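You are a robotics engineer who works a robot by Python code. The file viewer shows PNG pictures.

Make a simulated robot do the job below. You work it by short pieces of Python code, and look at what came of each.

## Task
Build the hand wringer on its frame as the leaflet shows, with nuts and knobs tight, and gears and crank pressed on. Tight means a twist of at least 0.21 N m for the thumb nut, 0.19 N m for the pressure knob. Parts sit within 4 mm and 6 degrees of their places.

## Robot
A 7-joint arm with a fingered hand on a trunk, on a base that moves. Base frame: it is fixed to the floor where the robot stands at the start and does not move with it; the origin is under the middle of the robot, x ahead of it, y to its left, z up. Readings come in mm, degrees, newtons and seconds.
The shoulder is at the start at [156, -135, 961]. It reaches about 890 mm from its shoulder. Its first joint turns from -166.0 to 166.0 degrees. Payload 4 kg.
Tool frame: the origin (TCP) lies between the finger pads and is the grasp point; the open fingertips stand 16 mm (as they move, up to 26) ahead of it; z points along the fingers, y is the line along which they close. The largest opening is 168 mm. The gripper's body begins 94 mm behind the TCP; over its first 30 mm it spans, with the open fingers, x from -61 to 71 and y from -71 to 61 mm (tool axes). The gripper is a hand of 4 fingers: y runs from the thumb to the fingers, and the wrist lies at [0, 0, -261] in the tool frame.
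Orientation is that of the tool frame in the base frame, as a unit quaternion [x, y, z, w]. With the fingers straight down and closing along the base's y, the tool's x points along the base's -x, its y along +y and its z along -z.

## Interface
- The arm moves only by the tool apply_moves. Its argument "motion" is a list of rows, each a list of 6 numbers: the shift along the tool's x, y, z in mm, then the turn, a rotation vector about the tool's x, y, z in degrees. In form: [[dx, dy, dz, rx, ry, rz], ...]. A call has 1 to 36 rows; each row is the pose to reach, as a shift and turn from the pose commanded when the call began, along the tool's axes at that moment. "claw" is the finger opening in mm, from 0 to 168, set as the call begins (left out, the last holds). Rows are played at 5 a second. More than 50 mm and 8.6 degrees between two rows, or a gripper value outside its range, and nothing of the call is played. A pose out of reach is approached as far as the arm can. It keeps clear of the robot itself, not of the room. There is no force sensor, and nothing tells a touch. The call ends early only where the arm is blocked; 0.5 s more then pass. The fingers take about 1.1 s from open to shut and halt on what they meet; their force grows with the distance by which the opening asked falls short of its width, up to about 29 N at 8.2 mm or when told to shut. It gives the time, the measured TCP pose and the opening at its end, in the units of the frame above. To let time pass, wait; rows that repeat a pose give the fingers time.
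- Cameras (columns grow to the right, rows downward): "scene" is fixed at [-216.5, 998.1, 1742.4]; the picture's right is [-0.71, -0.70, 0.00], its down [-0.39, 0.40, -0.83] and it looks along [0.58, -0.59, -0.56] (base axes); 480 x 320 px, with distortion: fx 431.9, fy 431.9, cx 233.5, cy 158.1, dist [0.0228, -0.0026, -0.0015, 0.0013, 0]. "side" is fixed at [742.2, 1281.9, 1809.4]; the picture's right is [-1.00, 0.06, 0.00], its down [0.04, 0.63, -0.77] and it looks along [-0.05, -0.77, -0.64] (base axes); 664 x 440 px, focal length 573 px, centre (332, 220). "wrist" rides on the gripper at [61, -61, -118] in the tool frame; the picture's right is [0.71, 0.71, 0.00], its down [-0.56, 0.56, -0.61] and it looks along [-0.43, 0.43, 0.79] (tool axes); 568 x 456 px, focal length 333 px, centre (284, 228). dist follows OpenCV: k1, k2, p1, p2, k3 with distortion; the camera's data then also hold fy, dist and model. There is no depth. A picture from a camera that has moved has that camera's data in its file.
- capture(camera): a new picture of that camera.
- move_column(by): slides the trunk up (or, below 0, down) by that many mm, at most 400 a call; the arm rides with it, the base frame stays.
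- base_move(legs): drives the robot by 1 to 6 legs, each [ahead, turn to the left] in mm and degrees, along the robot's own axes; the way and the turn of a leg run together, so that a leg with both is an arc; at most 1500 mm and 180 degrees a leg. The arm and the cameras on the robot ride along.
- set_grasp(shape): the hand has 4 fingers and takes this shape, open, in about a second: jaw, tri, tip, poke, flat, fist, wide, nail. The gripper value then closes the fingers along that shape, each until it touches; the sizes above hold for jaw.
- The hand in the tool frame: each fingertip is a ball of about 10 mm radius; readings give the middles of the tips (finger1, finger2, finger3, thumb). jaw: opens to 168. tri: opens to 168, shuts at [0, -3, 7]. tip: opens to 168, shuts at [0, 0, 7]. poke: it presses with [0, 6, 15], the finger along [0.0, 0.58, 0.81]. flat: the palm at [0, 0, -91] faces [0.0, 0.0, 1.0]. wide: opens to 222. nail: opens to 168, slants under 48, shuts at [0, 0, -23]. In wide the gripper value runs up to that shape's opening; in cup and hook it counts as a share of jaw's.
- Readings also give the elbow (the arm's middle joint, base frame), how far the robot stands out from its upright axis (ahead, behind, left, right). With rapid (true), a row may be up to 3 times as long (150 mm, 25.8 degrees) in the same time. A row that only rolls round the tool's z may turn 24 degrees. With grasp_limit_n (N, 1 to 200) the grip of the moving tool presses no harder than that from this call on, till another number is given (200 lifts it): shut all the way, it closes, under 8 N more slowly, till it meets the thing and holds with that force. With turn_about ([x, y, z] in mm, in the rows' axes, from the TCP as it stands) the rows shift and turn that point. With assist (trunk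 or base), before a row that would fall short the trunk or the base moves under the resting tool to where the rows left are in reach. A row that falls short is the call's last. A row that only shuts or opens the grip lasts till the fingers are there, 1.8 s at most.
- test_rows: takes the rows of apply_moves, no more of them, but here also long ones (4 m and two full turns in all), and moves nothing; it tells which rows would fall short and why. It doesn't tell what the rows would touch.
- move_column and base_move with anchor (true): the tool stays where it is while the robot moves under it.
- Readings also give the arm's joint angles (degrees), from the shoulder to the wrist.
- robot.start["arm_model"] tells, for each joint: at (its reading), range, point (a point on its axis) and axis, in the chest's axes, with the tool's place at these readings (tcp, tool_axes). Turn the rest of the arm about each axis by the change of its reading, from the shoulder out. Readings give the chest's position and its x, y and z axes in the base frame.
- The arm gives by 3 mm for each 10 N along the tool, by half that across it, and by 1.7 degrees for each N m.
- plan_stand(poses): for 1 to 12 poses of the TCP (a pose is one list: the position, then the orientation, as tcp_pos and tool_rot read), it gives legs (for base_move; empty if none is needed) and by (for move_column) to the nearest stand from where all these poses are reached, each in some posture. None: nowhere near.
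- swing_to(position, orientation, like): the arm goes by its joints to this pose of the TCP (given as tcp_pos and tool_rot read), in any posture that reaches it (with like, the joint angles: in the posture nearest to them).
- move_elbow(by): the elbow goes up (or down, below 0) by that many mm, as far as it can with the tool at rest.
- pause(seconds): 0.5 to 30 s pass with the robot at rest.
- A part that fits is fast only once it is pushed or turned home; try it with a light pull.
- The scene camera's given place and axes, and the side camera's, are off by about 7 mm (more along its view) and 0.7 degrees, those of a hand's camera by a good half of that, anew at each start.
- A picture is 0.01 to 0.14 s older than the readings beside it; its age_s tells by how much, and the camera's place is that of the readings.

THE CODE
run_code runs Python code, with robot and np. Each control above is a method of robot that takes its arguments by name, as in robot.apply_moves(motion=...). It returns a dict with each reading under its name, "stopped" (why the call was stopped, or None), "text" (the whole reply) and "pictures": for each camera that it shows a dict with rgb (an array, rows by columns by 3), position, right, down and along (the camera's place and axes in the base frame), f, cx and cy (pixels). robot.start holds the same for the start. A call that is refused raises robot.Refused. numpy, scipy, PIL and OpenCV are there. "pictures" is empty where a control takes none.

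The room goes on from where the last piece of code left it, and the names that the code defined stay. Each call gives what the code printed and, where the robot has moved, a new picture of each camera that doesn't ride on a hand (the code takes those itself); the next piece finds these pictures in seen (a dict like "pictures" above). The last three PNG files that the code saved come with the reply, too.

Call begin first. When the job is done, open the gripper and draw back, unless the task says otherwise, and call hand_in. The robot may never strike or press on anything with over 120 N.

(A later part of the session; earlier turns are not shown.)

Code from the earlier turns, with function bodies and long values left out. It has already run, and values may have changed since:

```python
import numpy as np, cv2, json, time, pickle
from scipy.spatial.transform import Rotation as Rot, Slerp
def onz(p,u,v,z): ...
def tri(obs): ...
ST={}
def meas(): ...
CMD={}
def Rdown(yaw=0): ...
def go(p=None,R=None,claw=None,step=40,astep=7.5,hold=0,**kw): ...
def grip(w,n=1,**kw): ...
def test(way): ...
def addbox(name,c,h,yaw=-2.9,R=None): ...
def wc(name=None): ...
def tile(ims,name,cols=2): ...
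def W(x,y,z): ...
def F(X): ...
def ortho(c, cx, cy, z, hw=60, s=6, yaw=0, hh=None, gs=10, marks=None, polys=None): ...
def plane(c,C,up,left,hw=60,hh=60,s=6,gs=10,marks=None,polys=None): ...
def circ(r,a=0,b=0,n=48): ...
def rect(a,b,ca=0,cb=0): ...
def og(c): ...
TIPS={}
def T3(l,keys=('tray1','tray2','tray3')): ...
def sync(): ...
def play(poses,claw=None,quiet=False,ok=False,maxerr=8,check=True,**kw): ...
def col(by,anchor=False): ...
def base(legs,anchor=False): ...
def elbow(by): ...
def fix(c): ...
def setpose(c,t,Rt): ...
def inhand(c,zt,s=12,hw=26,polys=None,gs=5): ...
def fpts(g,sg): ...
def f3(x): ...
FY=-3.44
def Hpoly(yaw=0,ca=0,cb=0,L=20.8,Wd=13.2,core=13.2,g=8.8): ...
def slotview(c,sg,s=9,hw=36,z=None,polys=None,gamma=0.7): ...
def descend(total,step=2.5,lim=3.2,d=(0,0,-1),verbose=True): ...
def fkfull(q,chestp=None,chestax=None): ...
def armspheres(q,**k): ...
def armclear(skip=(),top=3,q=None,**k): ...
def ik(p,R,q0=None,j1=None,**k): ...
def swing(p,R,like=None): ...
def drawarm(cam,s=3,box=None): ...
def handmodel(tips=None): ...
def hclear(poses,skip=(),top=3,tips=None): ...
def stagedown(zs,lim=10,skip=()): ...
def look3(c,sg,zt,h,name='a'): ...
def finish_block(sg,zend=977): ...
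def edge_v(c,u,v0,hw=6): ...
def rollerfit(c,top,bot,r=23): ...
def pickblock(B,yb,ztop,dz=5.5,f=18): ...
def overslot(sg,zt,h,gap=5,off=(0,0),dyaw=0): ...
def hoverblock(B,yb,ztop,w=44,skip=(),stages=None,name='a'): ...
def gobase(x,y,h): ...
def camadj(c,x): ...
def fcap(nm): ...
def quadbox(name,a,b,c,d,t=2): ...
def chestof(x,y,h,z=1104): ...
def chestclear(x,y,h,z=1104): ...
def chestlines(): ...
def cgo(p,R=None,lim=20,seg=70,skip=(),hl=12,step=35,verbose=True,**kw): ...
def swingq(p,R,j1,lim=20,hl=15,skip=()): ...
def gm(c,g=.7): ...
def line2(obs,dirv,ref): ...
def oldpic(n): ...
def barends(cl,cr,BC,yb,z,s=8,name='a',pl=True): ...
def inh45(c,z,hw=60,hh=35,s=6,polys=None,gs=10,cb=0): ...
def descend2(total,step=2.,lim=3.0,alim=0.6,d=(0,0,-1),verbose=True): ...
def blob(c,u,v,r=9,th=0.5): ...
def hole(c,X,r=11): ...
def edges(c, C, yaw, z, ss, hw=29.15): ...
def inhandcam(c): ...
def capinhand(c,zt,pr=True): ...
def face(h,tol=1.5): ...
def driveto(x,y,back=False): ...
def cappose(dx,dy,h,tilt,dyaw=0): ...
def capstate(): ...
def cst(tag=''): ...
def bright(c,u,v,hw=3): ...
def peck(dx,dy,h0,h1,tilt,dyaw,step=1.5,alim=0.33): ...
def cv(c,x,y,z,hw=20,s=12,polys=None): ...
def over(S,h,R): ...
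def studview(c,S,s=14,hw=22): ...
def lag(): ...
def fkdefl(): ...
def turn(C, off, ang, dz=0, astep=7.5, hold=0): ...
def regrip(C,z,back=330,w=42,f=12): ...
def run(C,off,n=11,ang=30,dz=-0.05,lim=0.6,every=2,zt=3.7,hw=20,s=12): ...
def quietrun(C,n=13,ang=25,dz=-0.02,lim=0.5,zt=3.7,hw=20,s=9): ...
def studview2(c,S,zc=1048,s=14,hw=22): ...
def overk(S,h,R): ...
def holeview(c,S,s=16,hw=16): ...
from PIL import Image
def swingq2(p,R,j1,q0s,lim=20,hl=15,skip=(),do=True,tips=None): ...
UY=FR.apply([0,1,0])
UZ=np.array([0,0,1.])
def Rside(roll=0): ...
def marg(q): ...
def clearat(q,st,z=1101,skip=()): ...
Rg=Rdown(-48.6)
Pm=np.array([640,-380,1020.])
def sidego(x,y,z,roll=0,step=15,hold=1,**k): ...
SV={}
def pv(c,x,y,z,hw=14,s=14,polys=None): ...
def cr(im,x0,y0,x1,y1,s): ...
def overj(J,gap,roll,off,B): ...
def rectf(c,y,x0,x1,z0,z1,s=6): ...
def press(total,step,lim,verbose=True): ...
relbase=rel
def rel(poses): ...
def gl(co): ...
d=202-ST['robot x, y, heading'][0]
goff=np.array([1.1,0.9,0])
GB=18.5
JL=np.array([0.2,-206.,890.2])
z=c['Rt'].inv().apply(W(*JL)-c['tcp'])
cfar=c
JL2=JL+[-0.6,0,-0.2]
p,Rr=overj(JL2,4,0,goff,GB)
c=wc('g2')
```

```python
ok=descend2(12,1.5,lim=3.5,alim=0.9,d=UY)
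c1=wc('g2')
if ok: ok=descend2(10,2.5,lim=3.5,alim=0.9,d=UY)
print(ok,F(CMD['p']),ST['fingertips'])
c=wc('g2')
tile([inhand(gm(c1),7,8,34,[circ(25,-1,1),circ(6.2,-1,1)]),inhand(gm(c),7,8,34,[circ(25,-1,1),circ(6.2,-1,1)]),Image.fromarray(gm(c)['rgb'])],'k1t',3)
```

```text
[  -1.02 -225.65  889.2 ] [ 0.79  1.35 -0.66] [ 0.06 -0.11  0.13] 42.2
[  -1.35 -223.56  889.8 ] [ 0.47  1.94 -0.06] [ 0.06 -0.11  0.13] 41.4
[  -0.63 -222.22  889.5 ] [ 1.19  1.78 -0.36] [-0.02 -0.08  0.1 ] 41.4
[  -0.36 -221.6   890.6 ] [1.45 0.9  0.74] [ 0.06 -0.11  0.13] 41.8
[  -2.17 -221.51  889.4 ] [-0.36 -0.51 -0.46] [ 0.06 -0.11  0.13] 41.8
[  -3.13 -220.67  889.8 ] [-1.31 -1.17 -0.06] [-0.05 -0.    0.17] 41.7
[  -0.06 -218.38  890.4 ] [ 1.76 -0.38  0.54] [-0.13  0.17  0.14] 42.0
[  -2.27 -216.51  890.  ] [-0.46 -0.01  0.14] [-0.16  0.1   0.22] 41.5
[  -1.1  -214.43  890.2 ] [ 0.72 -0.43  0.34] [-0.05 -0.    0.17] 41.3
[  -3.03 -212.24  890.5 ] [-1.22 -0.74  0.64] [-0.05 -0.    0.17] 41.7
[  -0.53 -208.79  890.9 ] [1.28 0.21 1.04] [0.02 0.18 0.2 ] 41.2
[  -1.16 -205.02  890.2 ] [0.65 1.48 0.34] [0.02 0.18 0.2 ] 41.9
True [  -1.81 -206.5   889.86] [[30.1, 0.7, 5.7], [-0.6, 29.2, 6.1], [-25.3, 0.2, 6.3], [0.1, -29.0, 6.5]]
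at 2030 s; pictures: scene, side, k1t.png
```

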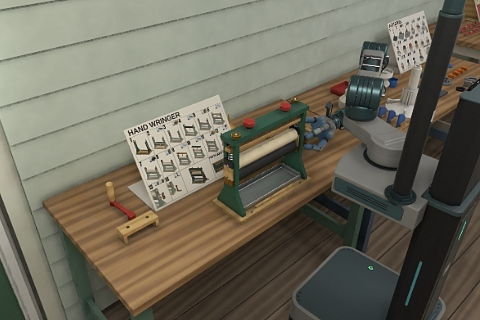

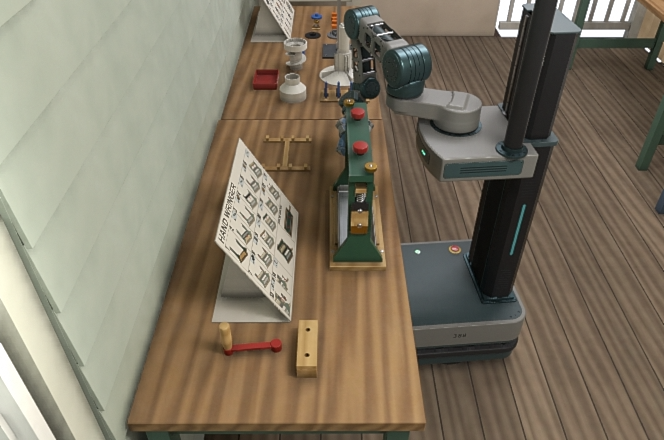

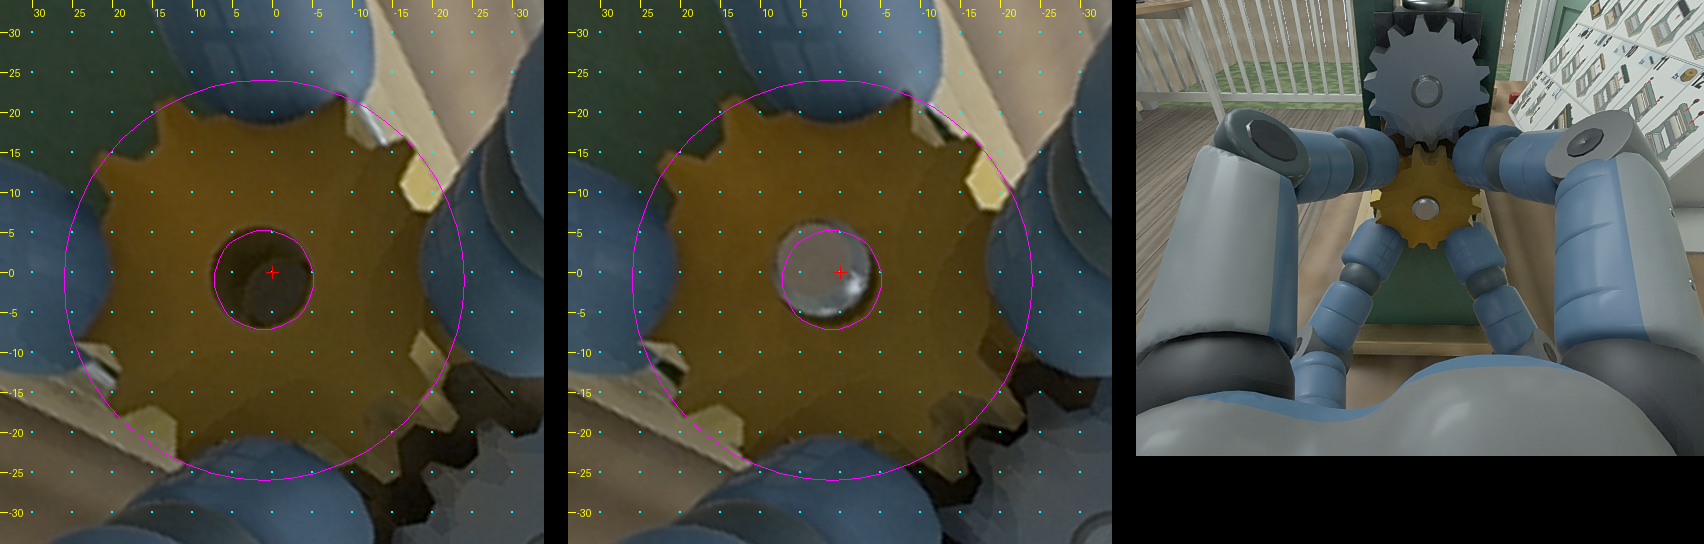

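```python
ok=descend2(18,1.5,lim=4,alim=0.9,d=UY)
print(ok,F(CMD['p']),ST['fingertips'])
c=wc('g2')
tile([inhand(gm(c),7,8,34,[circ(25,-1,1),circ(6.2,-1,1)]),pv(c,0.3,-186.5,912,hw=34,s=8),Image.fromarray(gm(c)['rgb'])],'k1t',3)
```

```text
[  -0.85 -205.2   890.7 ] [ 0.97 -0.2   0.84] [0.05 0.1  0.13] 41.7
[   0.1  -204.24  890.4 ] [ 1.91 -0.74  0.54] [-0.01  0.1   0.28] 41.5
[   0.18 -202.23  888.2 ] [ 1.99 -0.23 -1.66] [-0.05 -0.    0.17] 41.3
[  -1.29 -201.22  890.8 ] [ 0.53 -0.72  0.94] [-0.01  0.1   0.28] 41.7
[  -0.78 -198.08  890.1 ] [1.04 0.92 0.24] [0.1  0.   0.24] 41.4
[  -1.25 -196.81  889.3 ] [ 0.56  0.69 -0.56] [0.1  0.   0.24] 41.6
[  -1.57 -196.53  888.9 ] [ 0.24 -0.53 -0.96] [0.1  0.   0.24] 41.6
[  -2.41 -195.88  889.7 ] [-0.6  -1.38 -0.16] [0.1  0.   0.24] 41.4
[  -2.11 -194.16  887.9 ] [-0.3  -1.16 -1.96] [0.1  0.   0.24] 41.6
[  -1.87 -191.54  889.3 ] [-0.06 -0.04 -0.56] [ 0.03 -0.03  0.2 ] 42.4
[  -1.58 -191.42  889.2 ] [ 0.24 -1.42 -0.66] [-0.06  0.03 -0.  ] 41.4
[  -1.59 -191.22  889.2 ] [ 0.23 -2.72 -0.66] [-0.06  0.03 -0.  ] 41.3
True [  -1.81 -188.5   889.86] [[30.2, 0.1, 5.9], [-0.3, 27.8, 5.4], [-25.3, 0.2, 6.3], [0.1, -29.2, 5.4]]
at 2039 s; pictures: scene, side, k1t.png
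```

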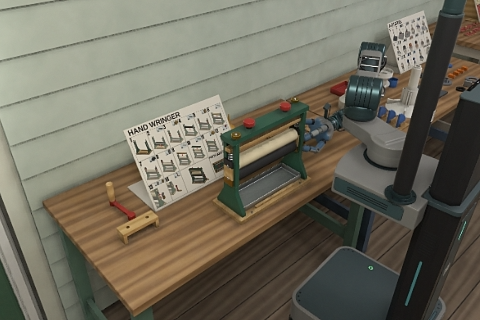

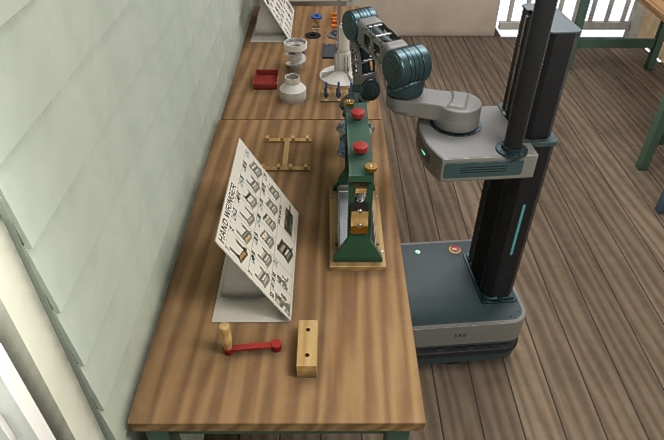

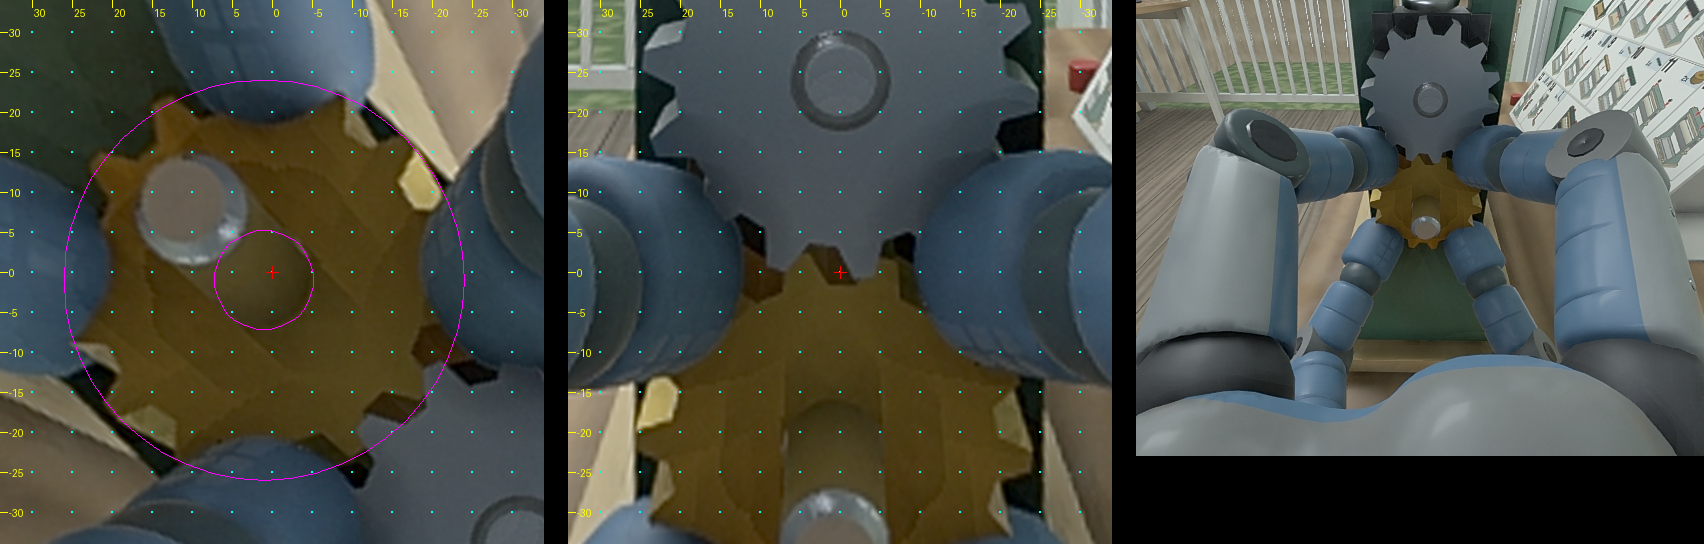

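```python
f=F(CMD['p']);ims=[]
for y in [-186.5,-190,-192,-194,-195.5,-197,-192,-188]:
    go(W(f[0],y,f[2]),quiet=True,hold=1,step=3);print(y,F(meas()[0]),ST['grip_width'])
    if y in(-186.5,-192,-195.5,-197): c=wc('g2');ims.append(inhand(gm(c),7,8,24,[circ(6.2,-1,1)]))
tile(ims,'k1t',5)
```

```text
-186.5 [  -1.14 -192.09  888.9 ] 42.4
-190 [  -1.11 -192.49  888.9 ] 41.6
-192 [  -2.44 -192.07  890.6 ] 40.8
-194 [  -2.33 -192.17  890.7 ] 41.2
-195.5 [  -1.91 -194.24  889.3 ] 41.3
-197 [  -2.11 -195.96  889.4 ] 41.5
-192 [  -2.91 -194.2   889.8 ] 42.2
-188 [  -1.05 -191.89  889.1 ] 41.8
at 2048 s; pictures: scene, side, k1t.png
```

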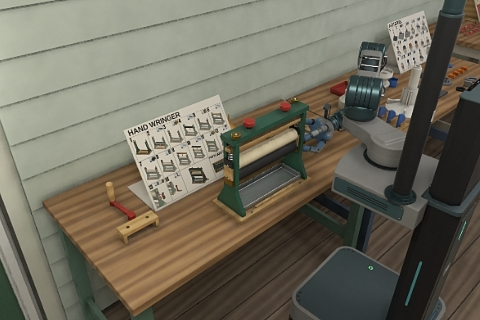

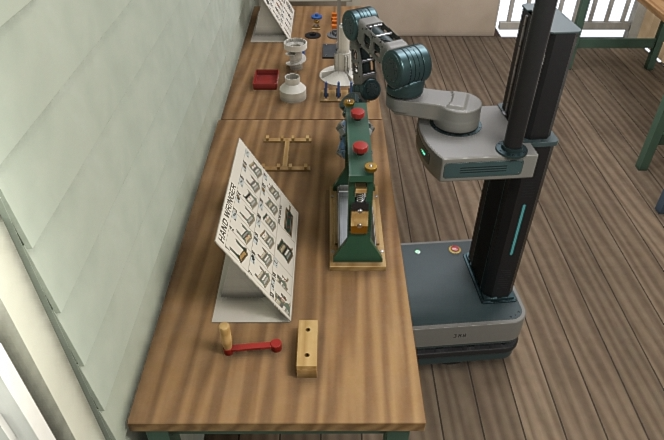

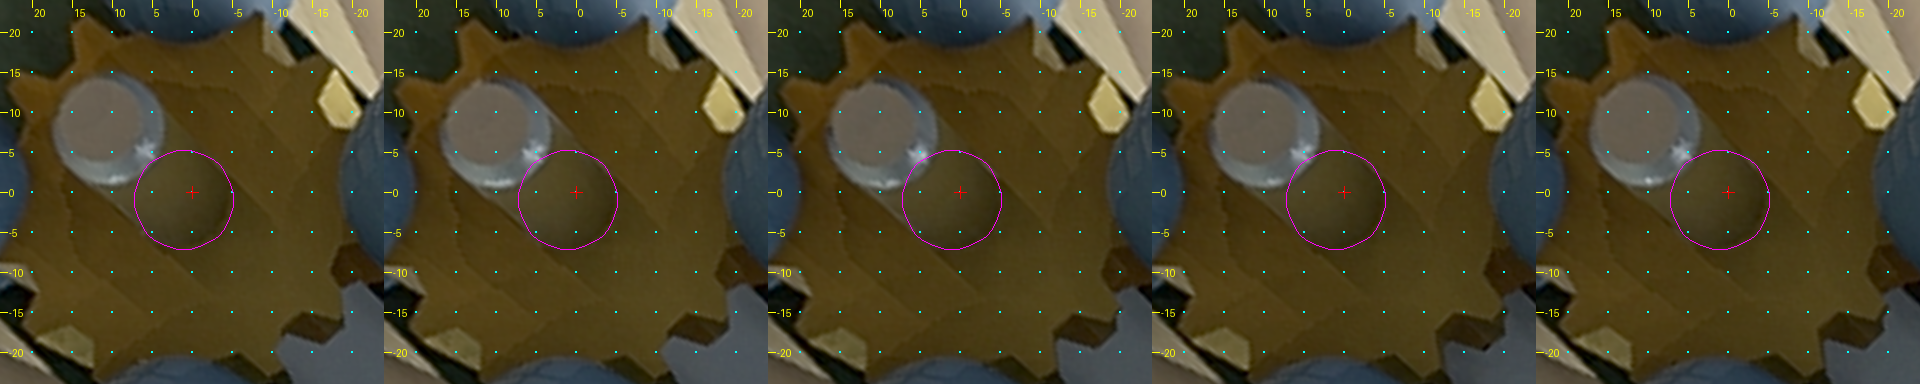

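```python
go(W(f[0],-191.5,f[2]),quiet=True,hold=1)
grip(50,3,quiet=True)
sidego(-0.5,-232,890,0,step=8)
cA=wc('g2')
grip(19,3,quiet=True,grasp_limit_n=200);print(ST['fingertips'])
sidego(-0.6,-222,890,0,step=5)
c=wc('g2')
tile([pv(cA,0.3,-186,912,hw=52,s=6),inhand(gm(c),18,10,26,[circ(6,0,0)]),Image.fromarray(gm(c)['rgb'])],'k1t',3)
```

```text
[  -1.24 -232.07  891.  ] [25.6, 43.4, 72.8, 124.3, -58.7, 59.3, 9.8] 1098.4 [('table', 95), ('cap', 99)]
[[18.6, 0.2, 7.2], [-0.4, 17.2, 7.4], [-18.5, -0.1, 7.0], [-0.3, -18.7, 7.6]]
[  -0.09 -221.08  892.4 ] [24.6, 43.5, 72.9, 125.7, -57.7, 57.8, 8.3] 1098.4 [('table', 95), ('cap', 96)]
at 2054 s; pictures: scene, side, k1t.png
```

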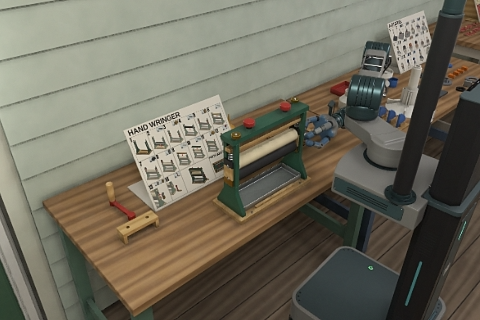

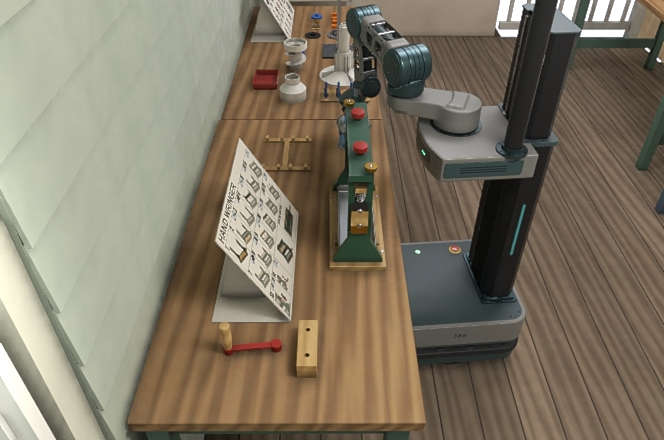

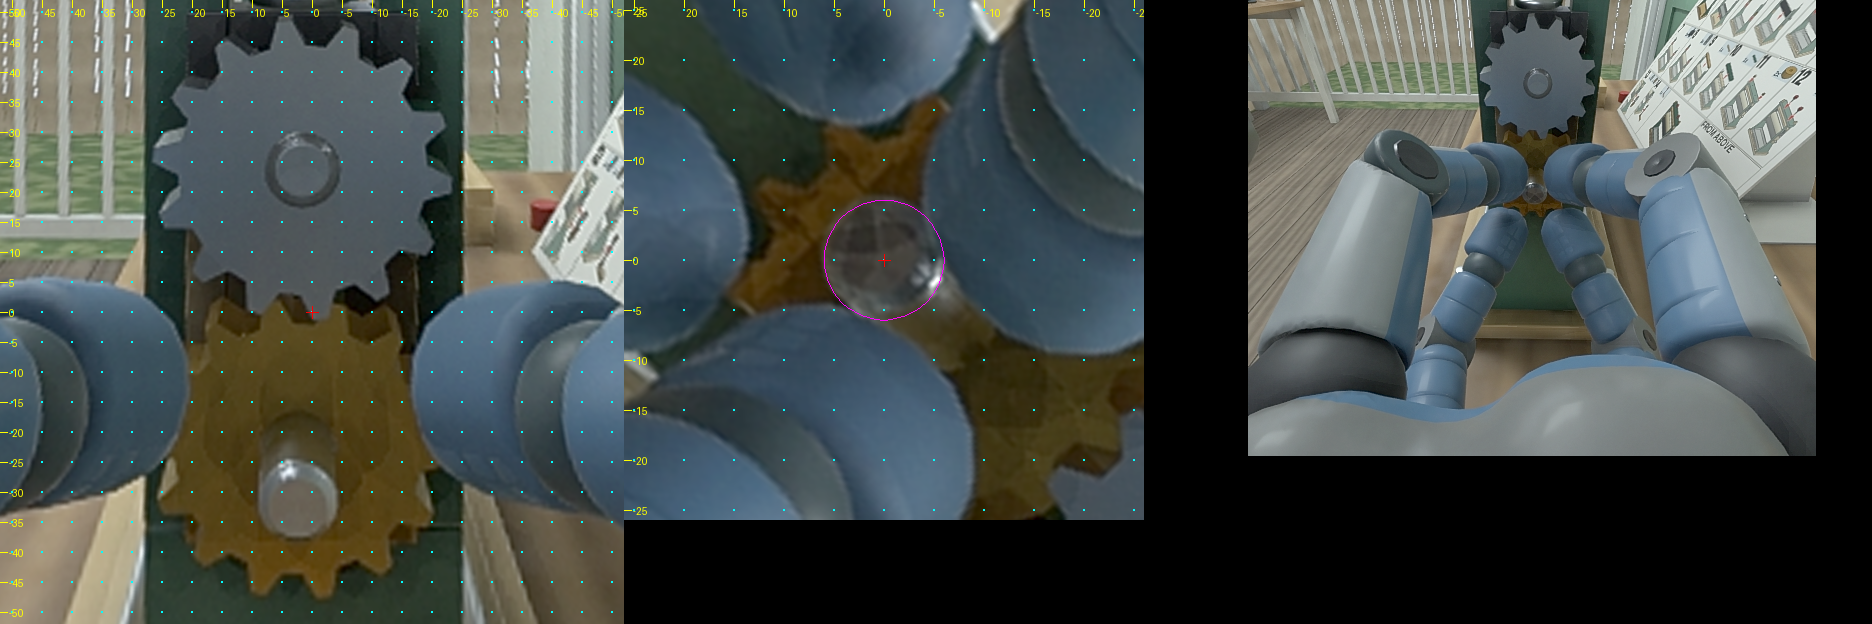

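```python
press(14,3.5,3)
press(16.5,1.5,8.5)
print(ST['fingertips'])
c=wc('g2')
go(W(-0.6,-206,890),step=4,quiet=True,maxerr=25)
sidego(-0.5,-232,890,0,step=8)
grip(50,2,quiet=True)
cB=wc('g2')
sidego(0,-232,900,85)
cC=wc('g2')
tile([pv(cB,0.3,-186,912,hw=52,s=6),pv(cC,0.3,-186,912,hw=52,s=6),Image.fromarray(gm(cC)['rgb'])],'k1t',3)
```

```text
-218.5 [  -0.88 -218.03  889.8 ] [-0.28  0.47 -0.2 ] [-0.08 -0.01 -0.19] 18.5 F=-2
-215.0 [  -0.8  -214.41  890.4 ] [-0.2   0.59  0.4 ] [-0.03 -0.11 -0.08] 18.5 F=-2
-211.5 [  -0.1  -211.07  889.7 ] [ 0.5   0.43 -0.3 ] [-0.03 -0.11 -0.08] 18.5 F=-1
-208.0 [  -0.21 -205.76  891.4 ] [0.39 2.24 1.4 ] [-0.14 -0.01 -0.04] 18.5 F=-7
-206.5 [   1.06 -205.29  890.9 ] [1.66 1.21 0.9 ] [-0.14 -0.01 -0.04] 18.5 F=-4
-205.0 [   1.05 -205.19  890.9 ] [ 1.65 -0.19  0.9 ] [-0.08 -0.01 -0.19] 18.5 F=1
-203.5 [   1.05 -205.09  890.9 ] [ 1.65 -1.59  0.9 ] [-0.11  0.07 -0.11] 18.6 F=5
-202.0 [   0.94 -204.99  890.4 ] [ 1.54 -2.99  0.4 ] [ 0.12 -0.11 -0.02] 19.3 F=10
-200.5 [   0.83 -204.8   890.4 ] [ 1.43 -4.3   0.4 ] [ 0.07 -0.   -0.13] 20.0 F=14
-199.0 [   0.93 -204.79  890.4 ] [ 1.53 -5.79  0.4 ] [ 0.07 -0.   -0.13] 20.1 F=19
-197.5 [   0.93 -204.79  890.4 ] [ 1.53 -7.29  0.4 ] [ 0.06 -0.03 -0.31] 20.4 F=24
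-196.0 [   0.84 -204.9   890.5 ] [ 1.44 -8.9   0.5 ] [ 0.06 -0.03 -0.31] 19.3 F=30
[[18.8, 0.4, 6.5], [-0.2, 19.1, 7.2], [-18.7, 0.1, 6.2], [-0.3, -19.6, 7.0]]
[   1.12 -231.23  889.8 ] [25.6, 43.1, 73.1, 124.1, -58.8, 59.0, 9.8] 1096.9 [('table', 93), ('cap', 98)]
[  -1.12 -230.76  900.9 ] [27.1, 40.9, 70.9, 126.5, -59.4, 58.4, 95.5] 1096.9 [('cap', 102), ('table', 104)]
at 2066 s; pictures: scene, side, k1t.png
```

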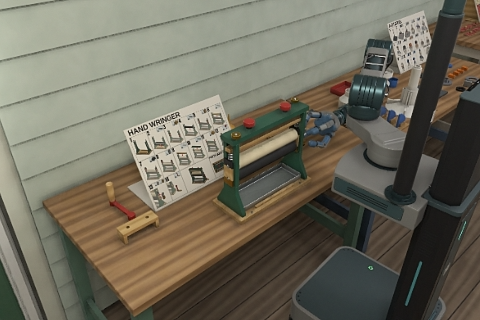

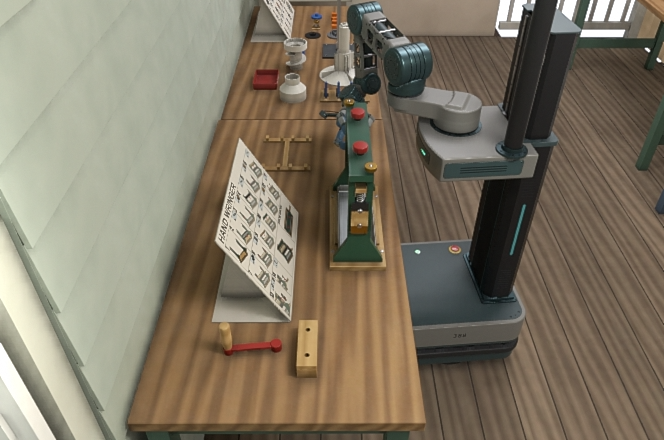

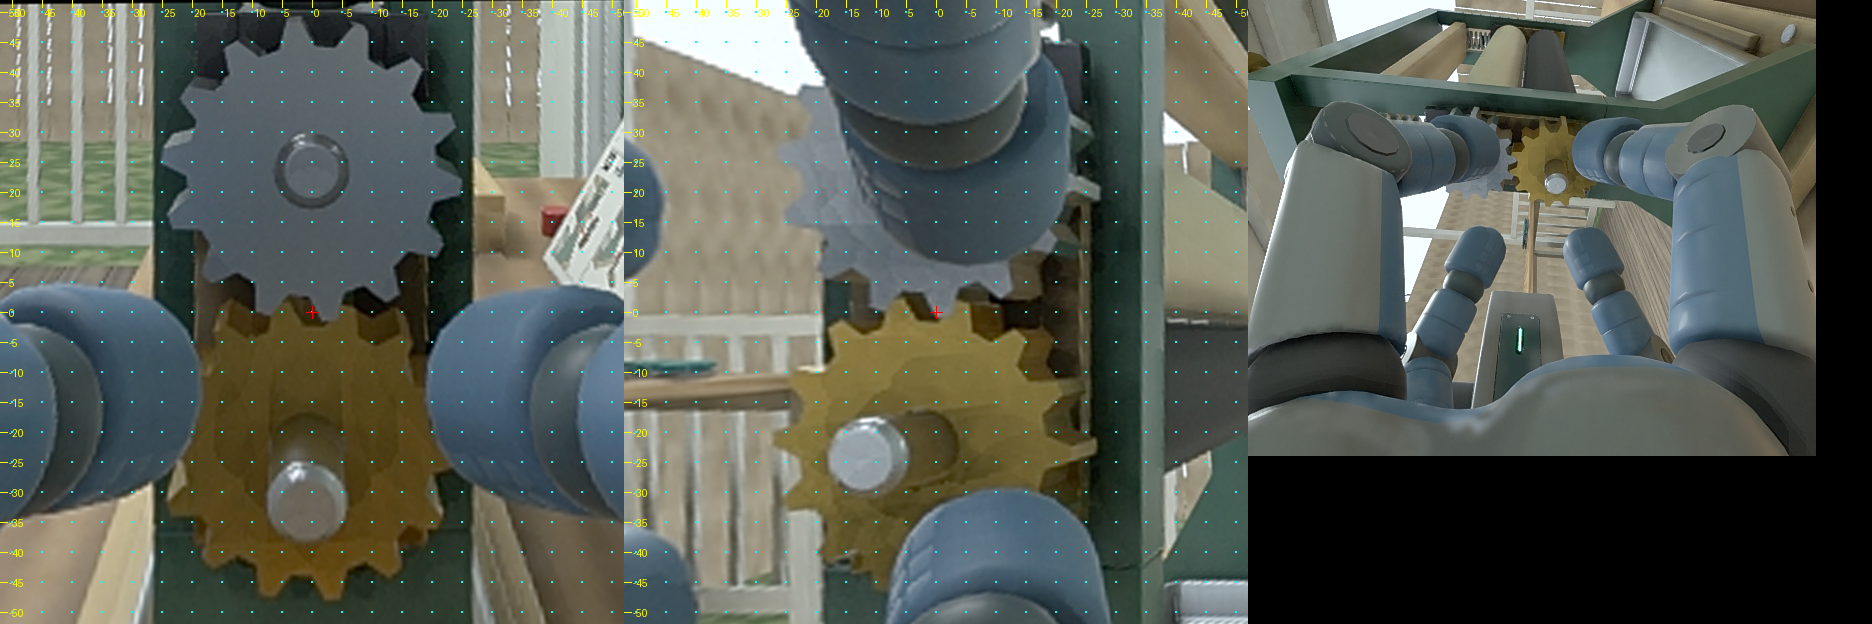

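```python
addbox('gear2',W(0,-181,890),[25,6,25],FY)
SV['m0']=cB
sidego(0,-262,895,0,step=20,hold=0)
sidego(0,-305,915,0,step=25,hold=0)
swingq2(Pm,Rg,25,[25,-6,-16,130,0,66,-59])
base([[-52,0]]);print(ST['robot x, y, heading'])
swingq2(relbase(420,-60,1160),Rdown(-48.6),10,[10,0,-20,100,0,95,-50])
driveto(140,455);print(ST['robot x, y, heading'],ST['stopped'])
face(0);print(ST['robot x, y, heading'],ST['stopped'],ST['chest position'],meas()[0],ST['joint angles'],ST['stands out'])
```

```text
[   0.61 -261.11  894.4 ] [28.2, 43.3, 70.4, 122.2, -63.3, 63.4, 15.6] 1088.8 [('table', 99), ('cap', 103)]
[  -1.01 -305.79  913.5 ] [33.3, 40.7, 68.8, 117.4, -73.8, 68.1, 27.8] 1088.8 [('nb', 97), ('table', 117)]
plan [ 25.  -4. -17. 128.  -0.  69. -61.] ('cap', 94) ('j1', 83) mid [ 571. -319.  893.] [ 588. -349.  904.] [ 613. -371.  941.]
swing t 2072.3 tcp [ 639.2 -380.1 1020.2] err [-0.8 -0.1  0.2] [-0.1   0.05  0.09] w 49.9 q [24.5, -3.0, -16.5, 127.5, 0.0, 69.1, -61.5] chz 1088.9 
[('cap', 93), ('postR', 106), ('gear1', 116)] [24.5, -3.0, -16.5, 127.5, 0.0, 69.1, -61.5]
base t 2073.3 tcp [ 588.7 -380.7 1018.9] err [ 1.2  0.8 -1.1] [ 0.02  0.05 -0.02] w 49.9 q [24.4, -2.9, -16.5, 127.5, -0.1, 69.1, -61.5] chz 1087.3 
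[151.9, -234.9, 1.8]
[151.9, -234.9, 1.8]
plan [ 10.  -2. -25. 106.   0.  99. -48.] ('cap', 112) ('nutR', 117) mid [ 595. -354. 1060.] [ 594. -332. 1090.] [ 588. -310. 1121.]
swing t 2074.7 tcp [ 574.2 -280.2 1161.4] err [0.7  1.43 1.4 ] [-0.05 -0.1   0.08] w 50.4 q [10.3, -2.8, -24.6, 105.8, 0.0, 98.7, -47.4] chz 1088.3 
[('cap', 115), ('postR', 124), ('gear1', 130)] [10.3, -2.8, -24.6, 105.8, 0.0, 98.7, -47.4]
base t 2078.7 tcp [ 198.1  187.5 1158.4] err [-0.78  0.   -1.6 ] [0. 0. 0.] w 50.4 q [10.3, -2.8, -24.6, 105.9, 0.0, 98.7, -47.4] chz 1088.3 
[151.5, -238.5, 91.0]
base t 2082.6 tcp [ 185.3  877.9 1160.6] err [-0.39  0.4   0.6 ] [-0.09 -0.07 -0.06] w 50.4 q [10.3, -2.9, -24.6, 105.9, 0.2, 98.7, -47.6] chz 1088.3 
[138.9, 452.0, 91.1]
[138.9, 452.0, 91.1] None
base t 2086.8 tcp [ 561.4  401.7 1158.9] err [ 0.15 -0.18 -0.1 ] [-0.2  -0.04 -0.06] w 50.4 q [10.3, -2.9, -24.6, 106.0, 0.3, 98.6, -47.6] chz 1088.3 
[140.7, 452.9, 0.5]
[140.7, 452.9, 0.5] None [137.3, 453.9, 1088.3] [ 561.4  401.7 1158.9] [10.3, -2.9, -24.6, 106.0, 0.3, 98.6, -47.6] [492.0, 262.0, 267.0, 267.0]
at 2087 s; pictures: scene, side
```

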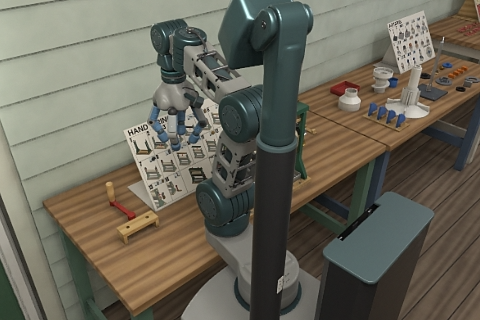

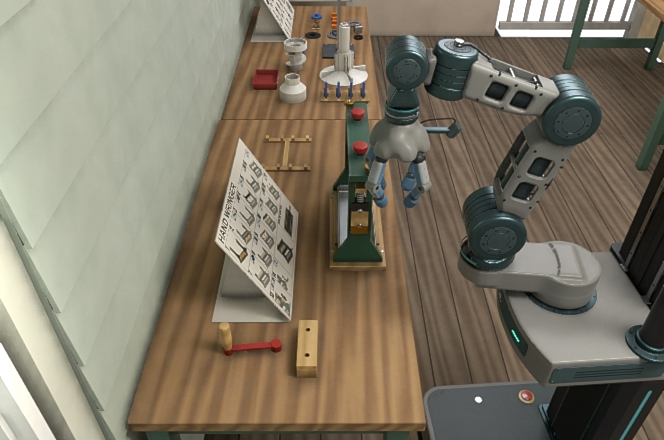

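```python
col(16)
base([[30,0]]);print(ST['robot x, y, heading'])
swingq2(np.array([780,490,980.]),Rg,-8,[-8,0,20,100,0,60,-30])
grip(60,1,quiet=True)
cgo(np.array([805,450,910.]),Rdown(-36))
go(CMD['p'],hold=1,quiet=True);ca=wc('cra')
cgo(np.array([815,470,910.]),Rdown(-126))
go(CMD['p'],hold=1,quiet=True);cb=wc('crb')
tile([Image.fromarray(gm(k)['rgb']).resize((852,684),Image.LANCZOS) for k in (ca,cb)]+[ortho(gm(k),835,436,757,hw=53,s=8,gs=5,hh=40) for k in (ca,cb)],'k1t',2)
```

```text
col t 2087.8 tcp [ 561.9  402.2 1175.2] err [0.65 0.32 0.2 ] [-0.05  0.01  0.04] w 50.4 q [10.3, -2.9, -24.6, 106.1, 0.3, 98.5, -47.5] chz 1103.9 
base t 2089.0 tcp [ 590.4  403.1 1175.9] err [-0.85  0.85  0.9 ] [-0.05 -0.   -0.04] w 50.4 q [10.3, -2.9, -24.6, 106.1, 0.3, 98.6, -47.6] chz 1103.9 
[165.8, 451.8, 0.6]
[165.8, 451.8, 0.6]
plan [ -8.   7.  19.  99.   0.  63. -40.] ('table', 160) ('leaf', 117) mid [ 659.  420. 1134.] [ 704.  438. 1095.] [ 742.  459. 1050.]
swing t 2090.9 tcp [780.  489.  980.1] err [ 0.  -1.   0.1] [ 0.05  0.1  -0.32] w 50.4 q [-7.0, 5.6, 18.6, 99.0, -0.1, 62.5, -39.2] chz 1103.9 
[('table', 161), ('leaf', 220), ('nutL', 239)] [-7.0, 5.6, 18.6, 99.0, -0.1, 62.5, -39.2]
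[792.2 471.  943.3] [-4.4, 4.7, 24.1, 98.7, -0.1, 57.3, -47.2] [('table', 161)] ('leaf', 81)
[805.  448.3 908.9] [-1.7, 3.9, 29.9, 97.0, 0.0, 53.4, -55.5] [('leaf', 141)] ('leaf', 50)
[808.  453.8 908.3] [-4.2, 6.7, 30.6, 95.9, 0.0, 53.7, -38.0] [('leaf', 142)] ('leaf', 47)
[807.8 457.7 909.4] [-6.6, 9.7, 30.8, 95.4, -0.1, 54.0, -20.3] [('leaf', 144)] ('leaf', 48)
[810.7 462.9 910. ] [-9.1, 12.4, 31.4, 94.5, -0.2, 54.3, -2.5] [('leaf', 146)] ('crank', 54)
[812.7 467.8 910.9] [-11.5, 15.1, 31.8, 93.6, 0.0, 54.7, 15.2] [('leaf', 148)] ('crank', 53)
[814.6 468.2 909.8] [-13.6, 17.7, 32.7, 92.3, -0.1, 55.2, 32.8] [('leaf', 147)] ('crank', 54)
at 2099 s; pictures: scene, side, k1t.png
```

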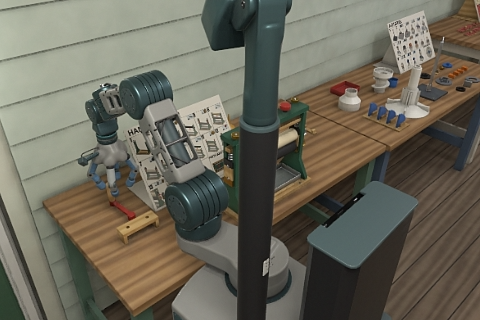

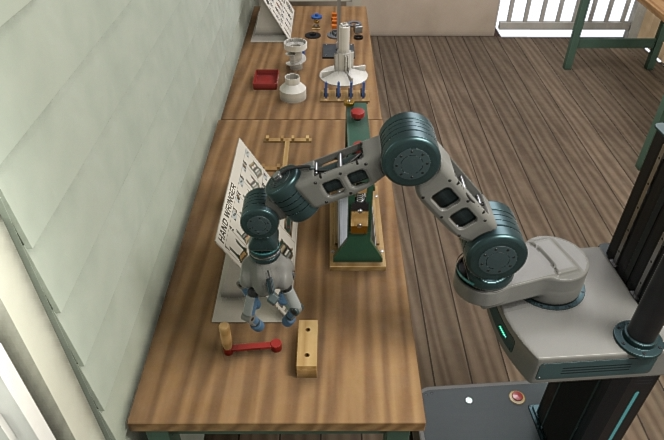

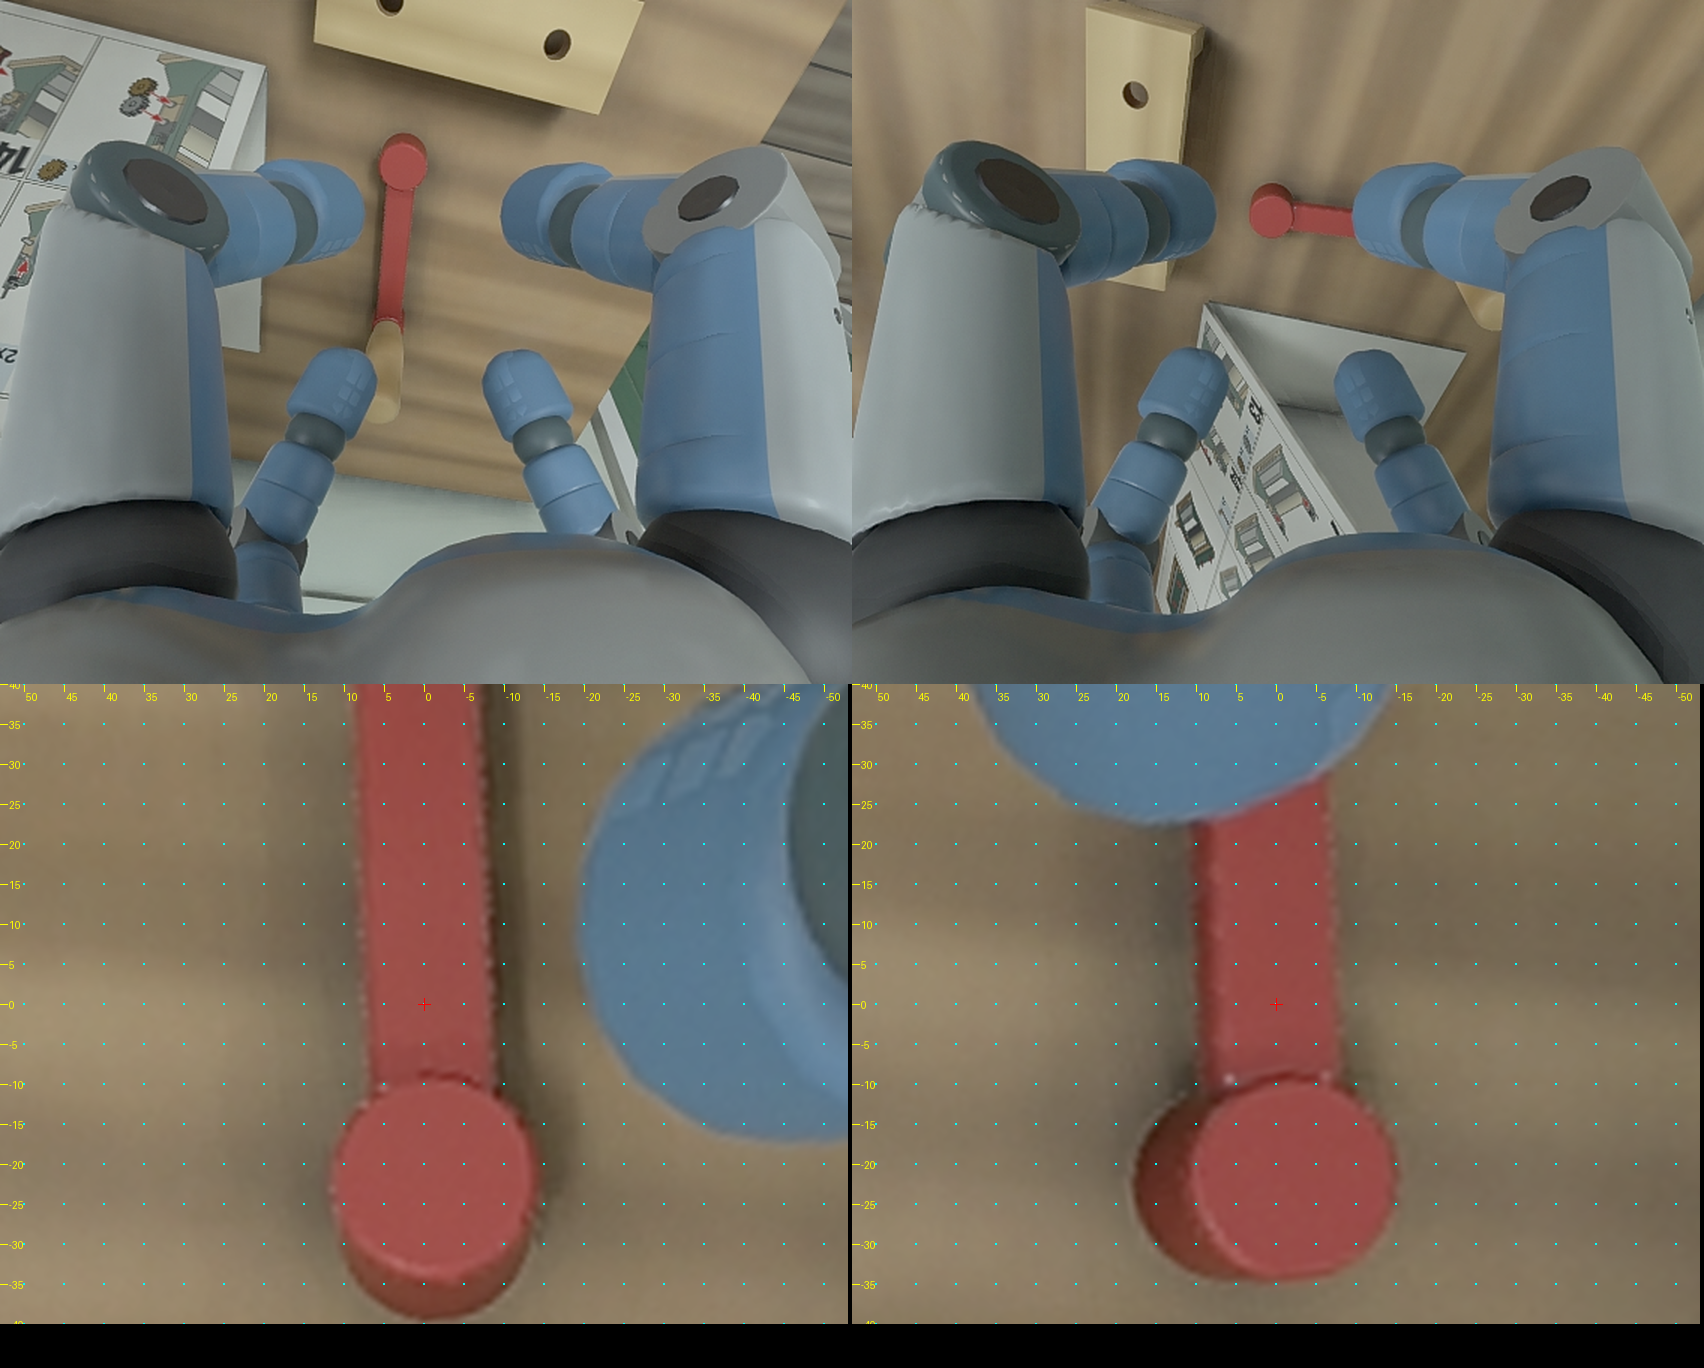

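```python
cgo(np.array([900,560,915.]),Rdown(-133),verbose=False)
go(CMD['p'],hold=1,quiet=True);cc=wc('crc')
cgo(np.array([860,600,880.]),Rdown(-133),verbose=False)
go(CMD['p'],hold=1,quiet=True);cd=wc('crd')
u=Rot.from_euler('z',1.8,degrees=True).apply([1,0,0])
C0=np.array([813,434.3,795.])+u*50
tile([Image.fromarray(gm(k)['rgb']).resize((852,684),Image.LANCZOS) for k in (cc,cd)]+[plane(gm(k),C0,UZ,-u,70,65,6,10) for k in (cc,cd)],'k1t',2)
```

```text
at 2103 s; pictures: scene, side, k1t.png
```

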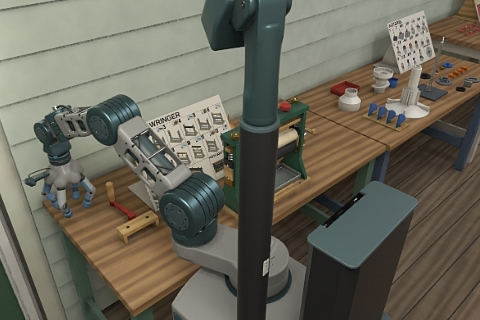

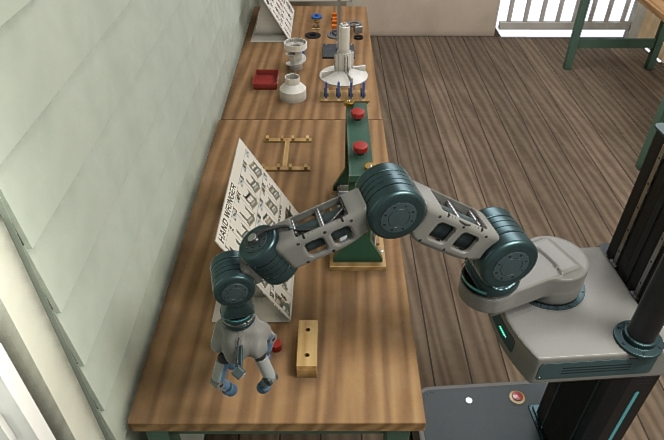

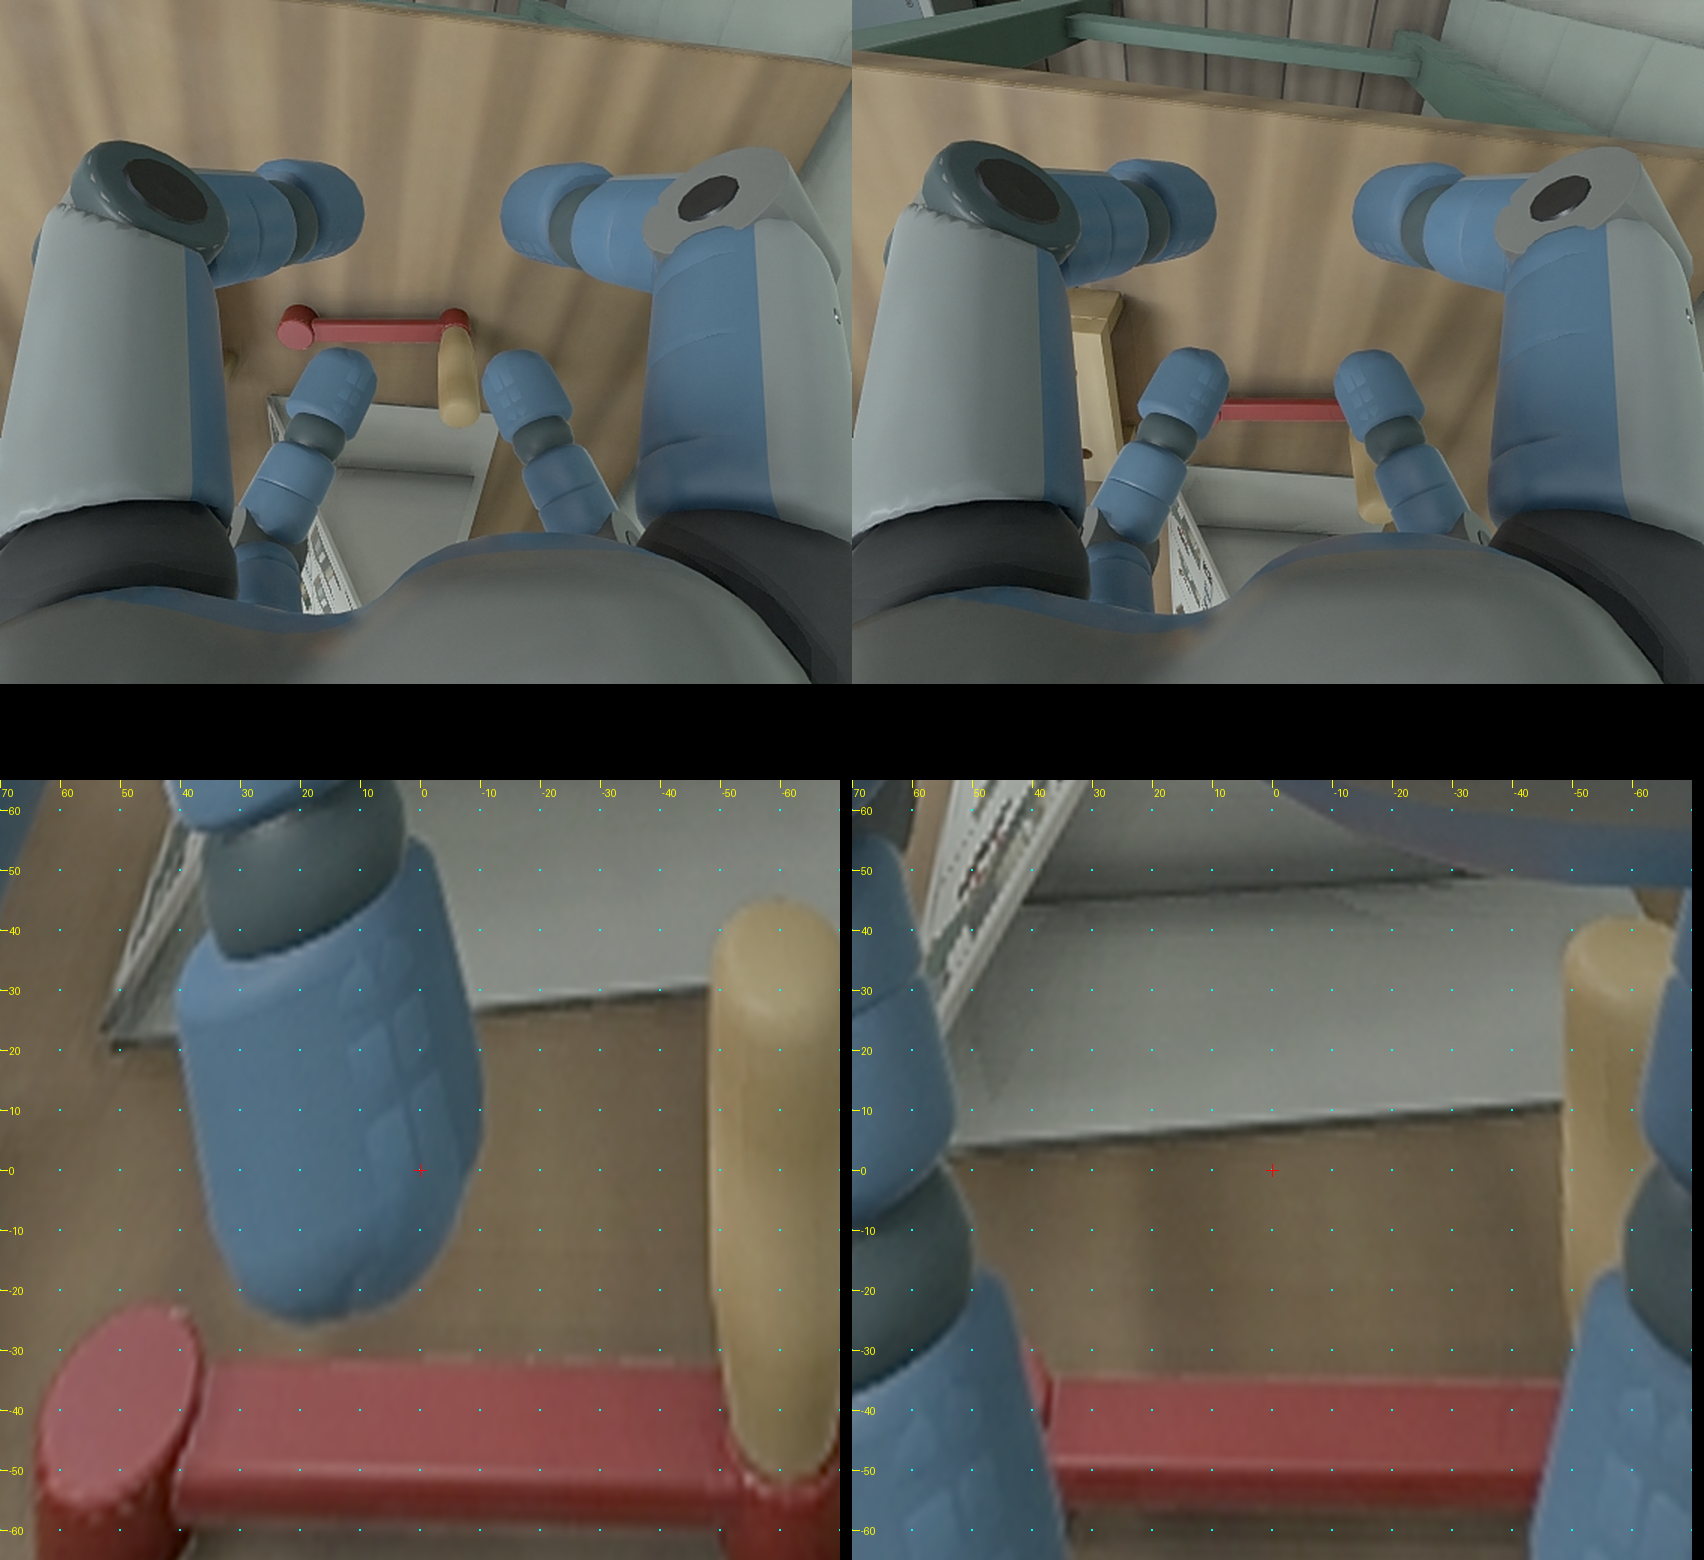

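```python
H=tri([(ca,557/1.5,44/1.5),(cb,283/1.5,94/1.5)]);print('hole',H)
zs=H[0][2] if isinstance(H,tuple) else H[2]
print([onz(ca,314/1.5,42/1.5,zs),onz(ca,598/1.5,114/1.5,zs),onz(cb,313/1.5,290/1.5,zs),onz(cb,345/1.5,27/1.5,zs),onz(cb,234/1.5,8/1.5,zs)])
print('leaf corner',onz(ca,267/1.5,65/1.5,740),onz(cb,358/1.5,301/1.5,740),onz(cb,614/1.5,353/1.5,740))
print(tri([(ca,403/1.5,166/1.5),(cb,419/1.5,216/1.5),(cc,295/1.5,333/1.5)]))
print(TIPS['jaw',45],TIPS['jaw',35])
```

```text
hole (array([742.35, 492.48, 781.56]), [0.17, 0.17])
[array([758.45, 390.41, 781.56]), array([766.1 , 519.66, 781.56]), array([758.29, 390.19, 781.56]), array([768.22, 522.98, 781.56]), array([722.56, 522.13, 781.56])]
leaf corner [778.72 359.31 740.  ] [781.79 359.13 740.  ] [971.42 346.04 740.  ]
(array([812.81, 434.54, 755.23]), [0.19, 0.64, 0.62])
[[ 30.3   0.    6. ]
 [ -0.4  30.1   6.3]
 [-30.2   0.    6.7]
 [ -0.4 -30.7   6. ]] [[ 25.6  -0.1   6. ]
 [  0.2  26.1   7.5]
 [-25.9  -0.4   6.6]
 [  0.2 -26.8   7.2]]
at 2103 s; pictures: none, as the robot has not moved
```

```python
addbox('knobs',np.array([740.3,456.3,760.]),[22.5,66,22],-3.6)
addbox('crank',np.array([922.8,438.,785.]),[12,12,48],0)
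HB=np.array([812.9,434.4,756.]);Rc=Rdown(-43.2)
for w in (45,35):
    print(w,hclear([(np.r_[HB[:2],z],Rc) for z in (759,770,790,820)],skip=('table',),tips=TIPS['jaw',w]))
cgo(np.array([830,500,905.]),Rdown(-90),verbose=False)
cgo(np.array([812,445,900.]),Rc,verbose=False)
grip(40,2,quiet=True)
go(np.r_[HB[:2]+[0,5],830],Rc,step=15,quiet=True)
go(np.r_[HB[:2],790],Rc,step=10,hold=1);print(armclear())
c=wc('cr');z=c['Rt'].inv().apply(HB-c['tcp']);print(z)
tile([Image.fromarray(gm(c)['rgb']).resize((852,684),Image.LANCZOS),inhand(gm(c),z[2],10,34,[circ(13,-z[0],z[1]),np.array([[0,0],[40,40.]])])],'k1t',2)
```

```text
45 [('knobs', 0), ('leaf', 21), ('leaffoot', 42)]
35 [('knobs', 1), ('leaf', 23), ('leaffoot', 45)]
 t 2112.9 tcp [813.5 434.2 790.6] err [ 0.6 -0.2  0.6] [-0.06  0.15 -0.08] w 42.5 q [1.6, 1.3, 47.2, 95.3, 0.0, 37.6, -49.2] chz 1103.9 
[('leaf', 77), ('crank', 135), ('table', 160)]
[ 0.22  0.33 33.85]
at 2113 s; pictures: scene, side, k1t.png
```

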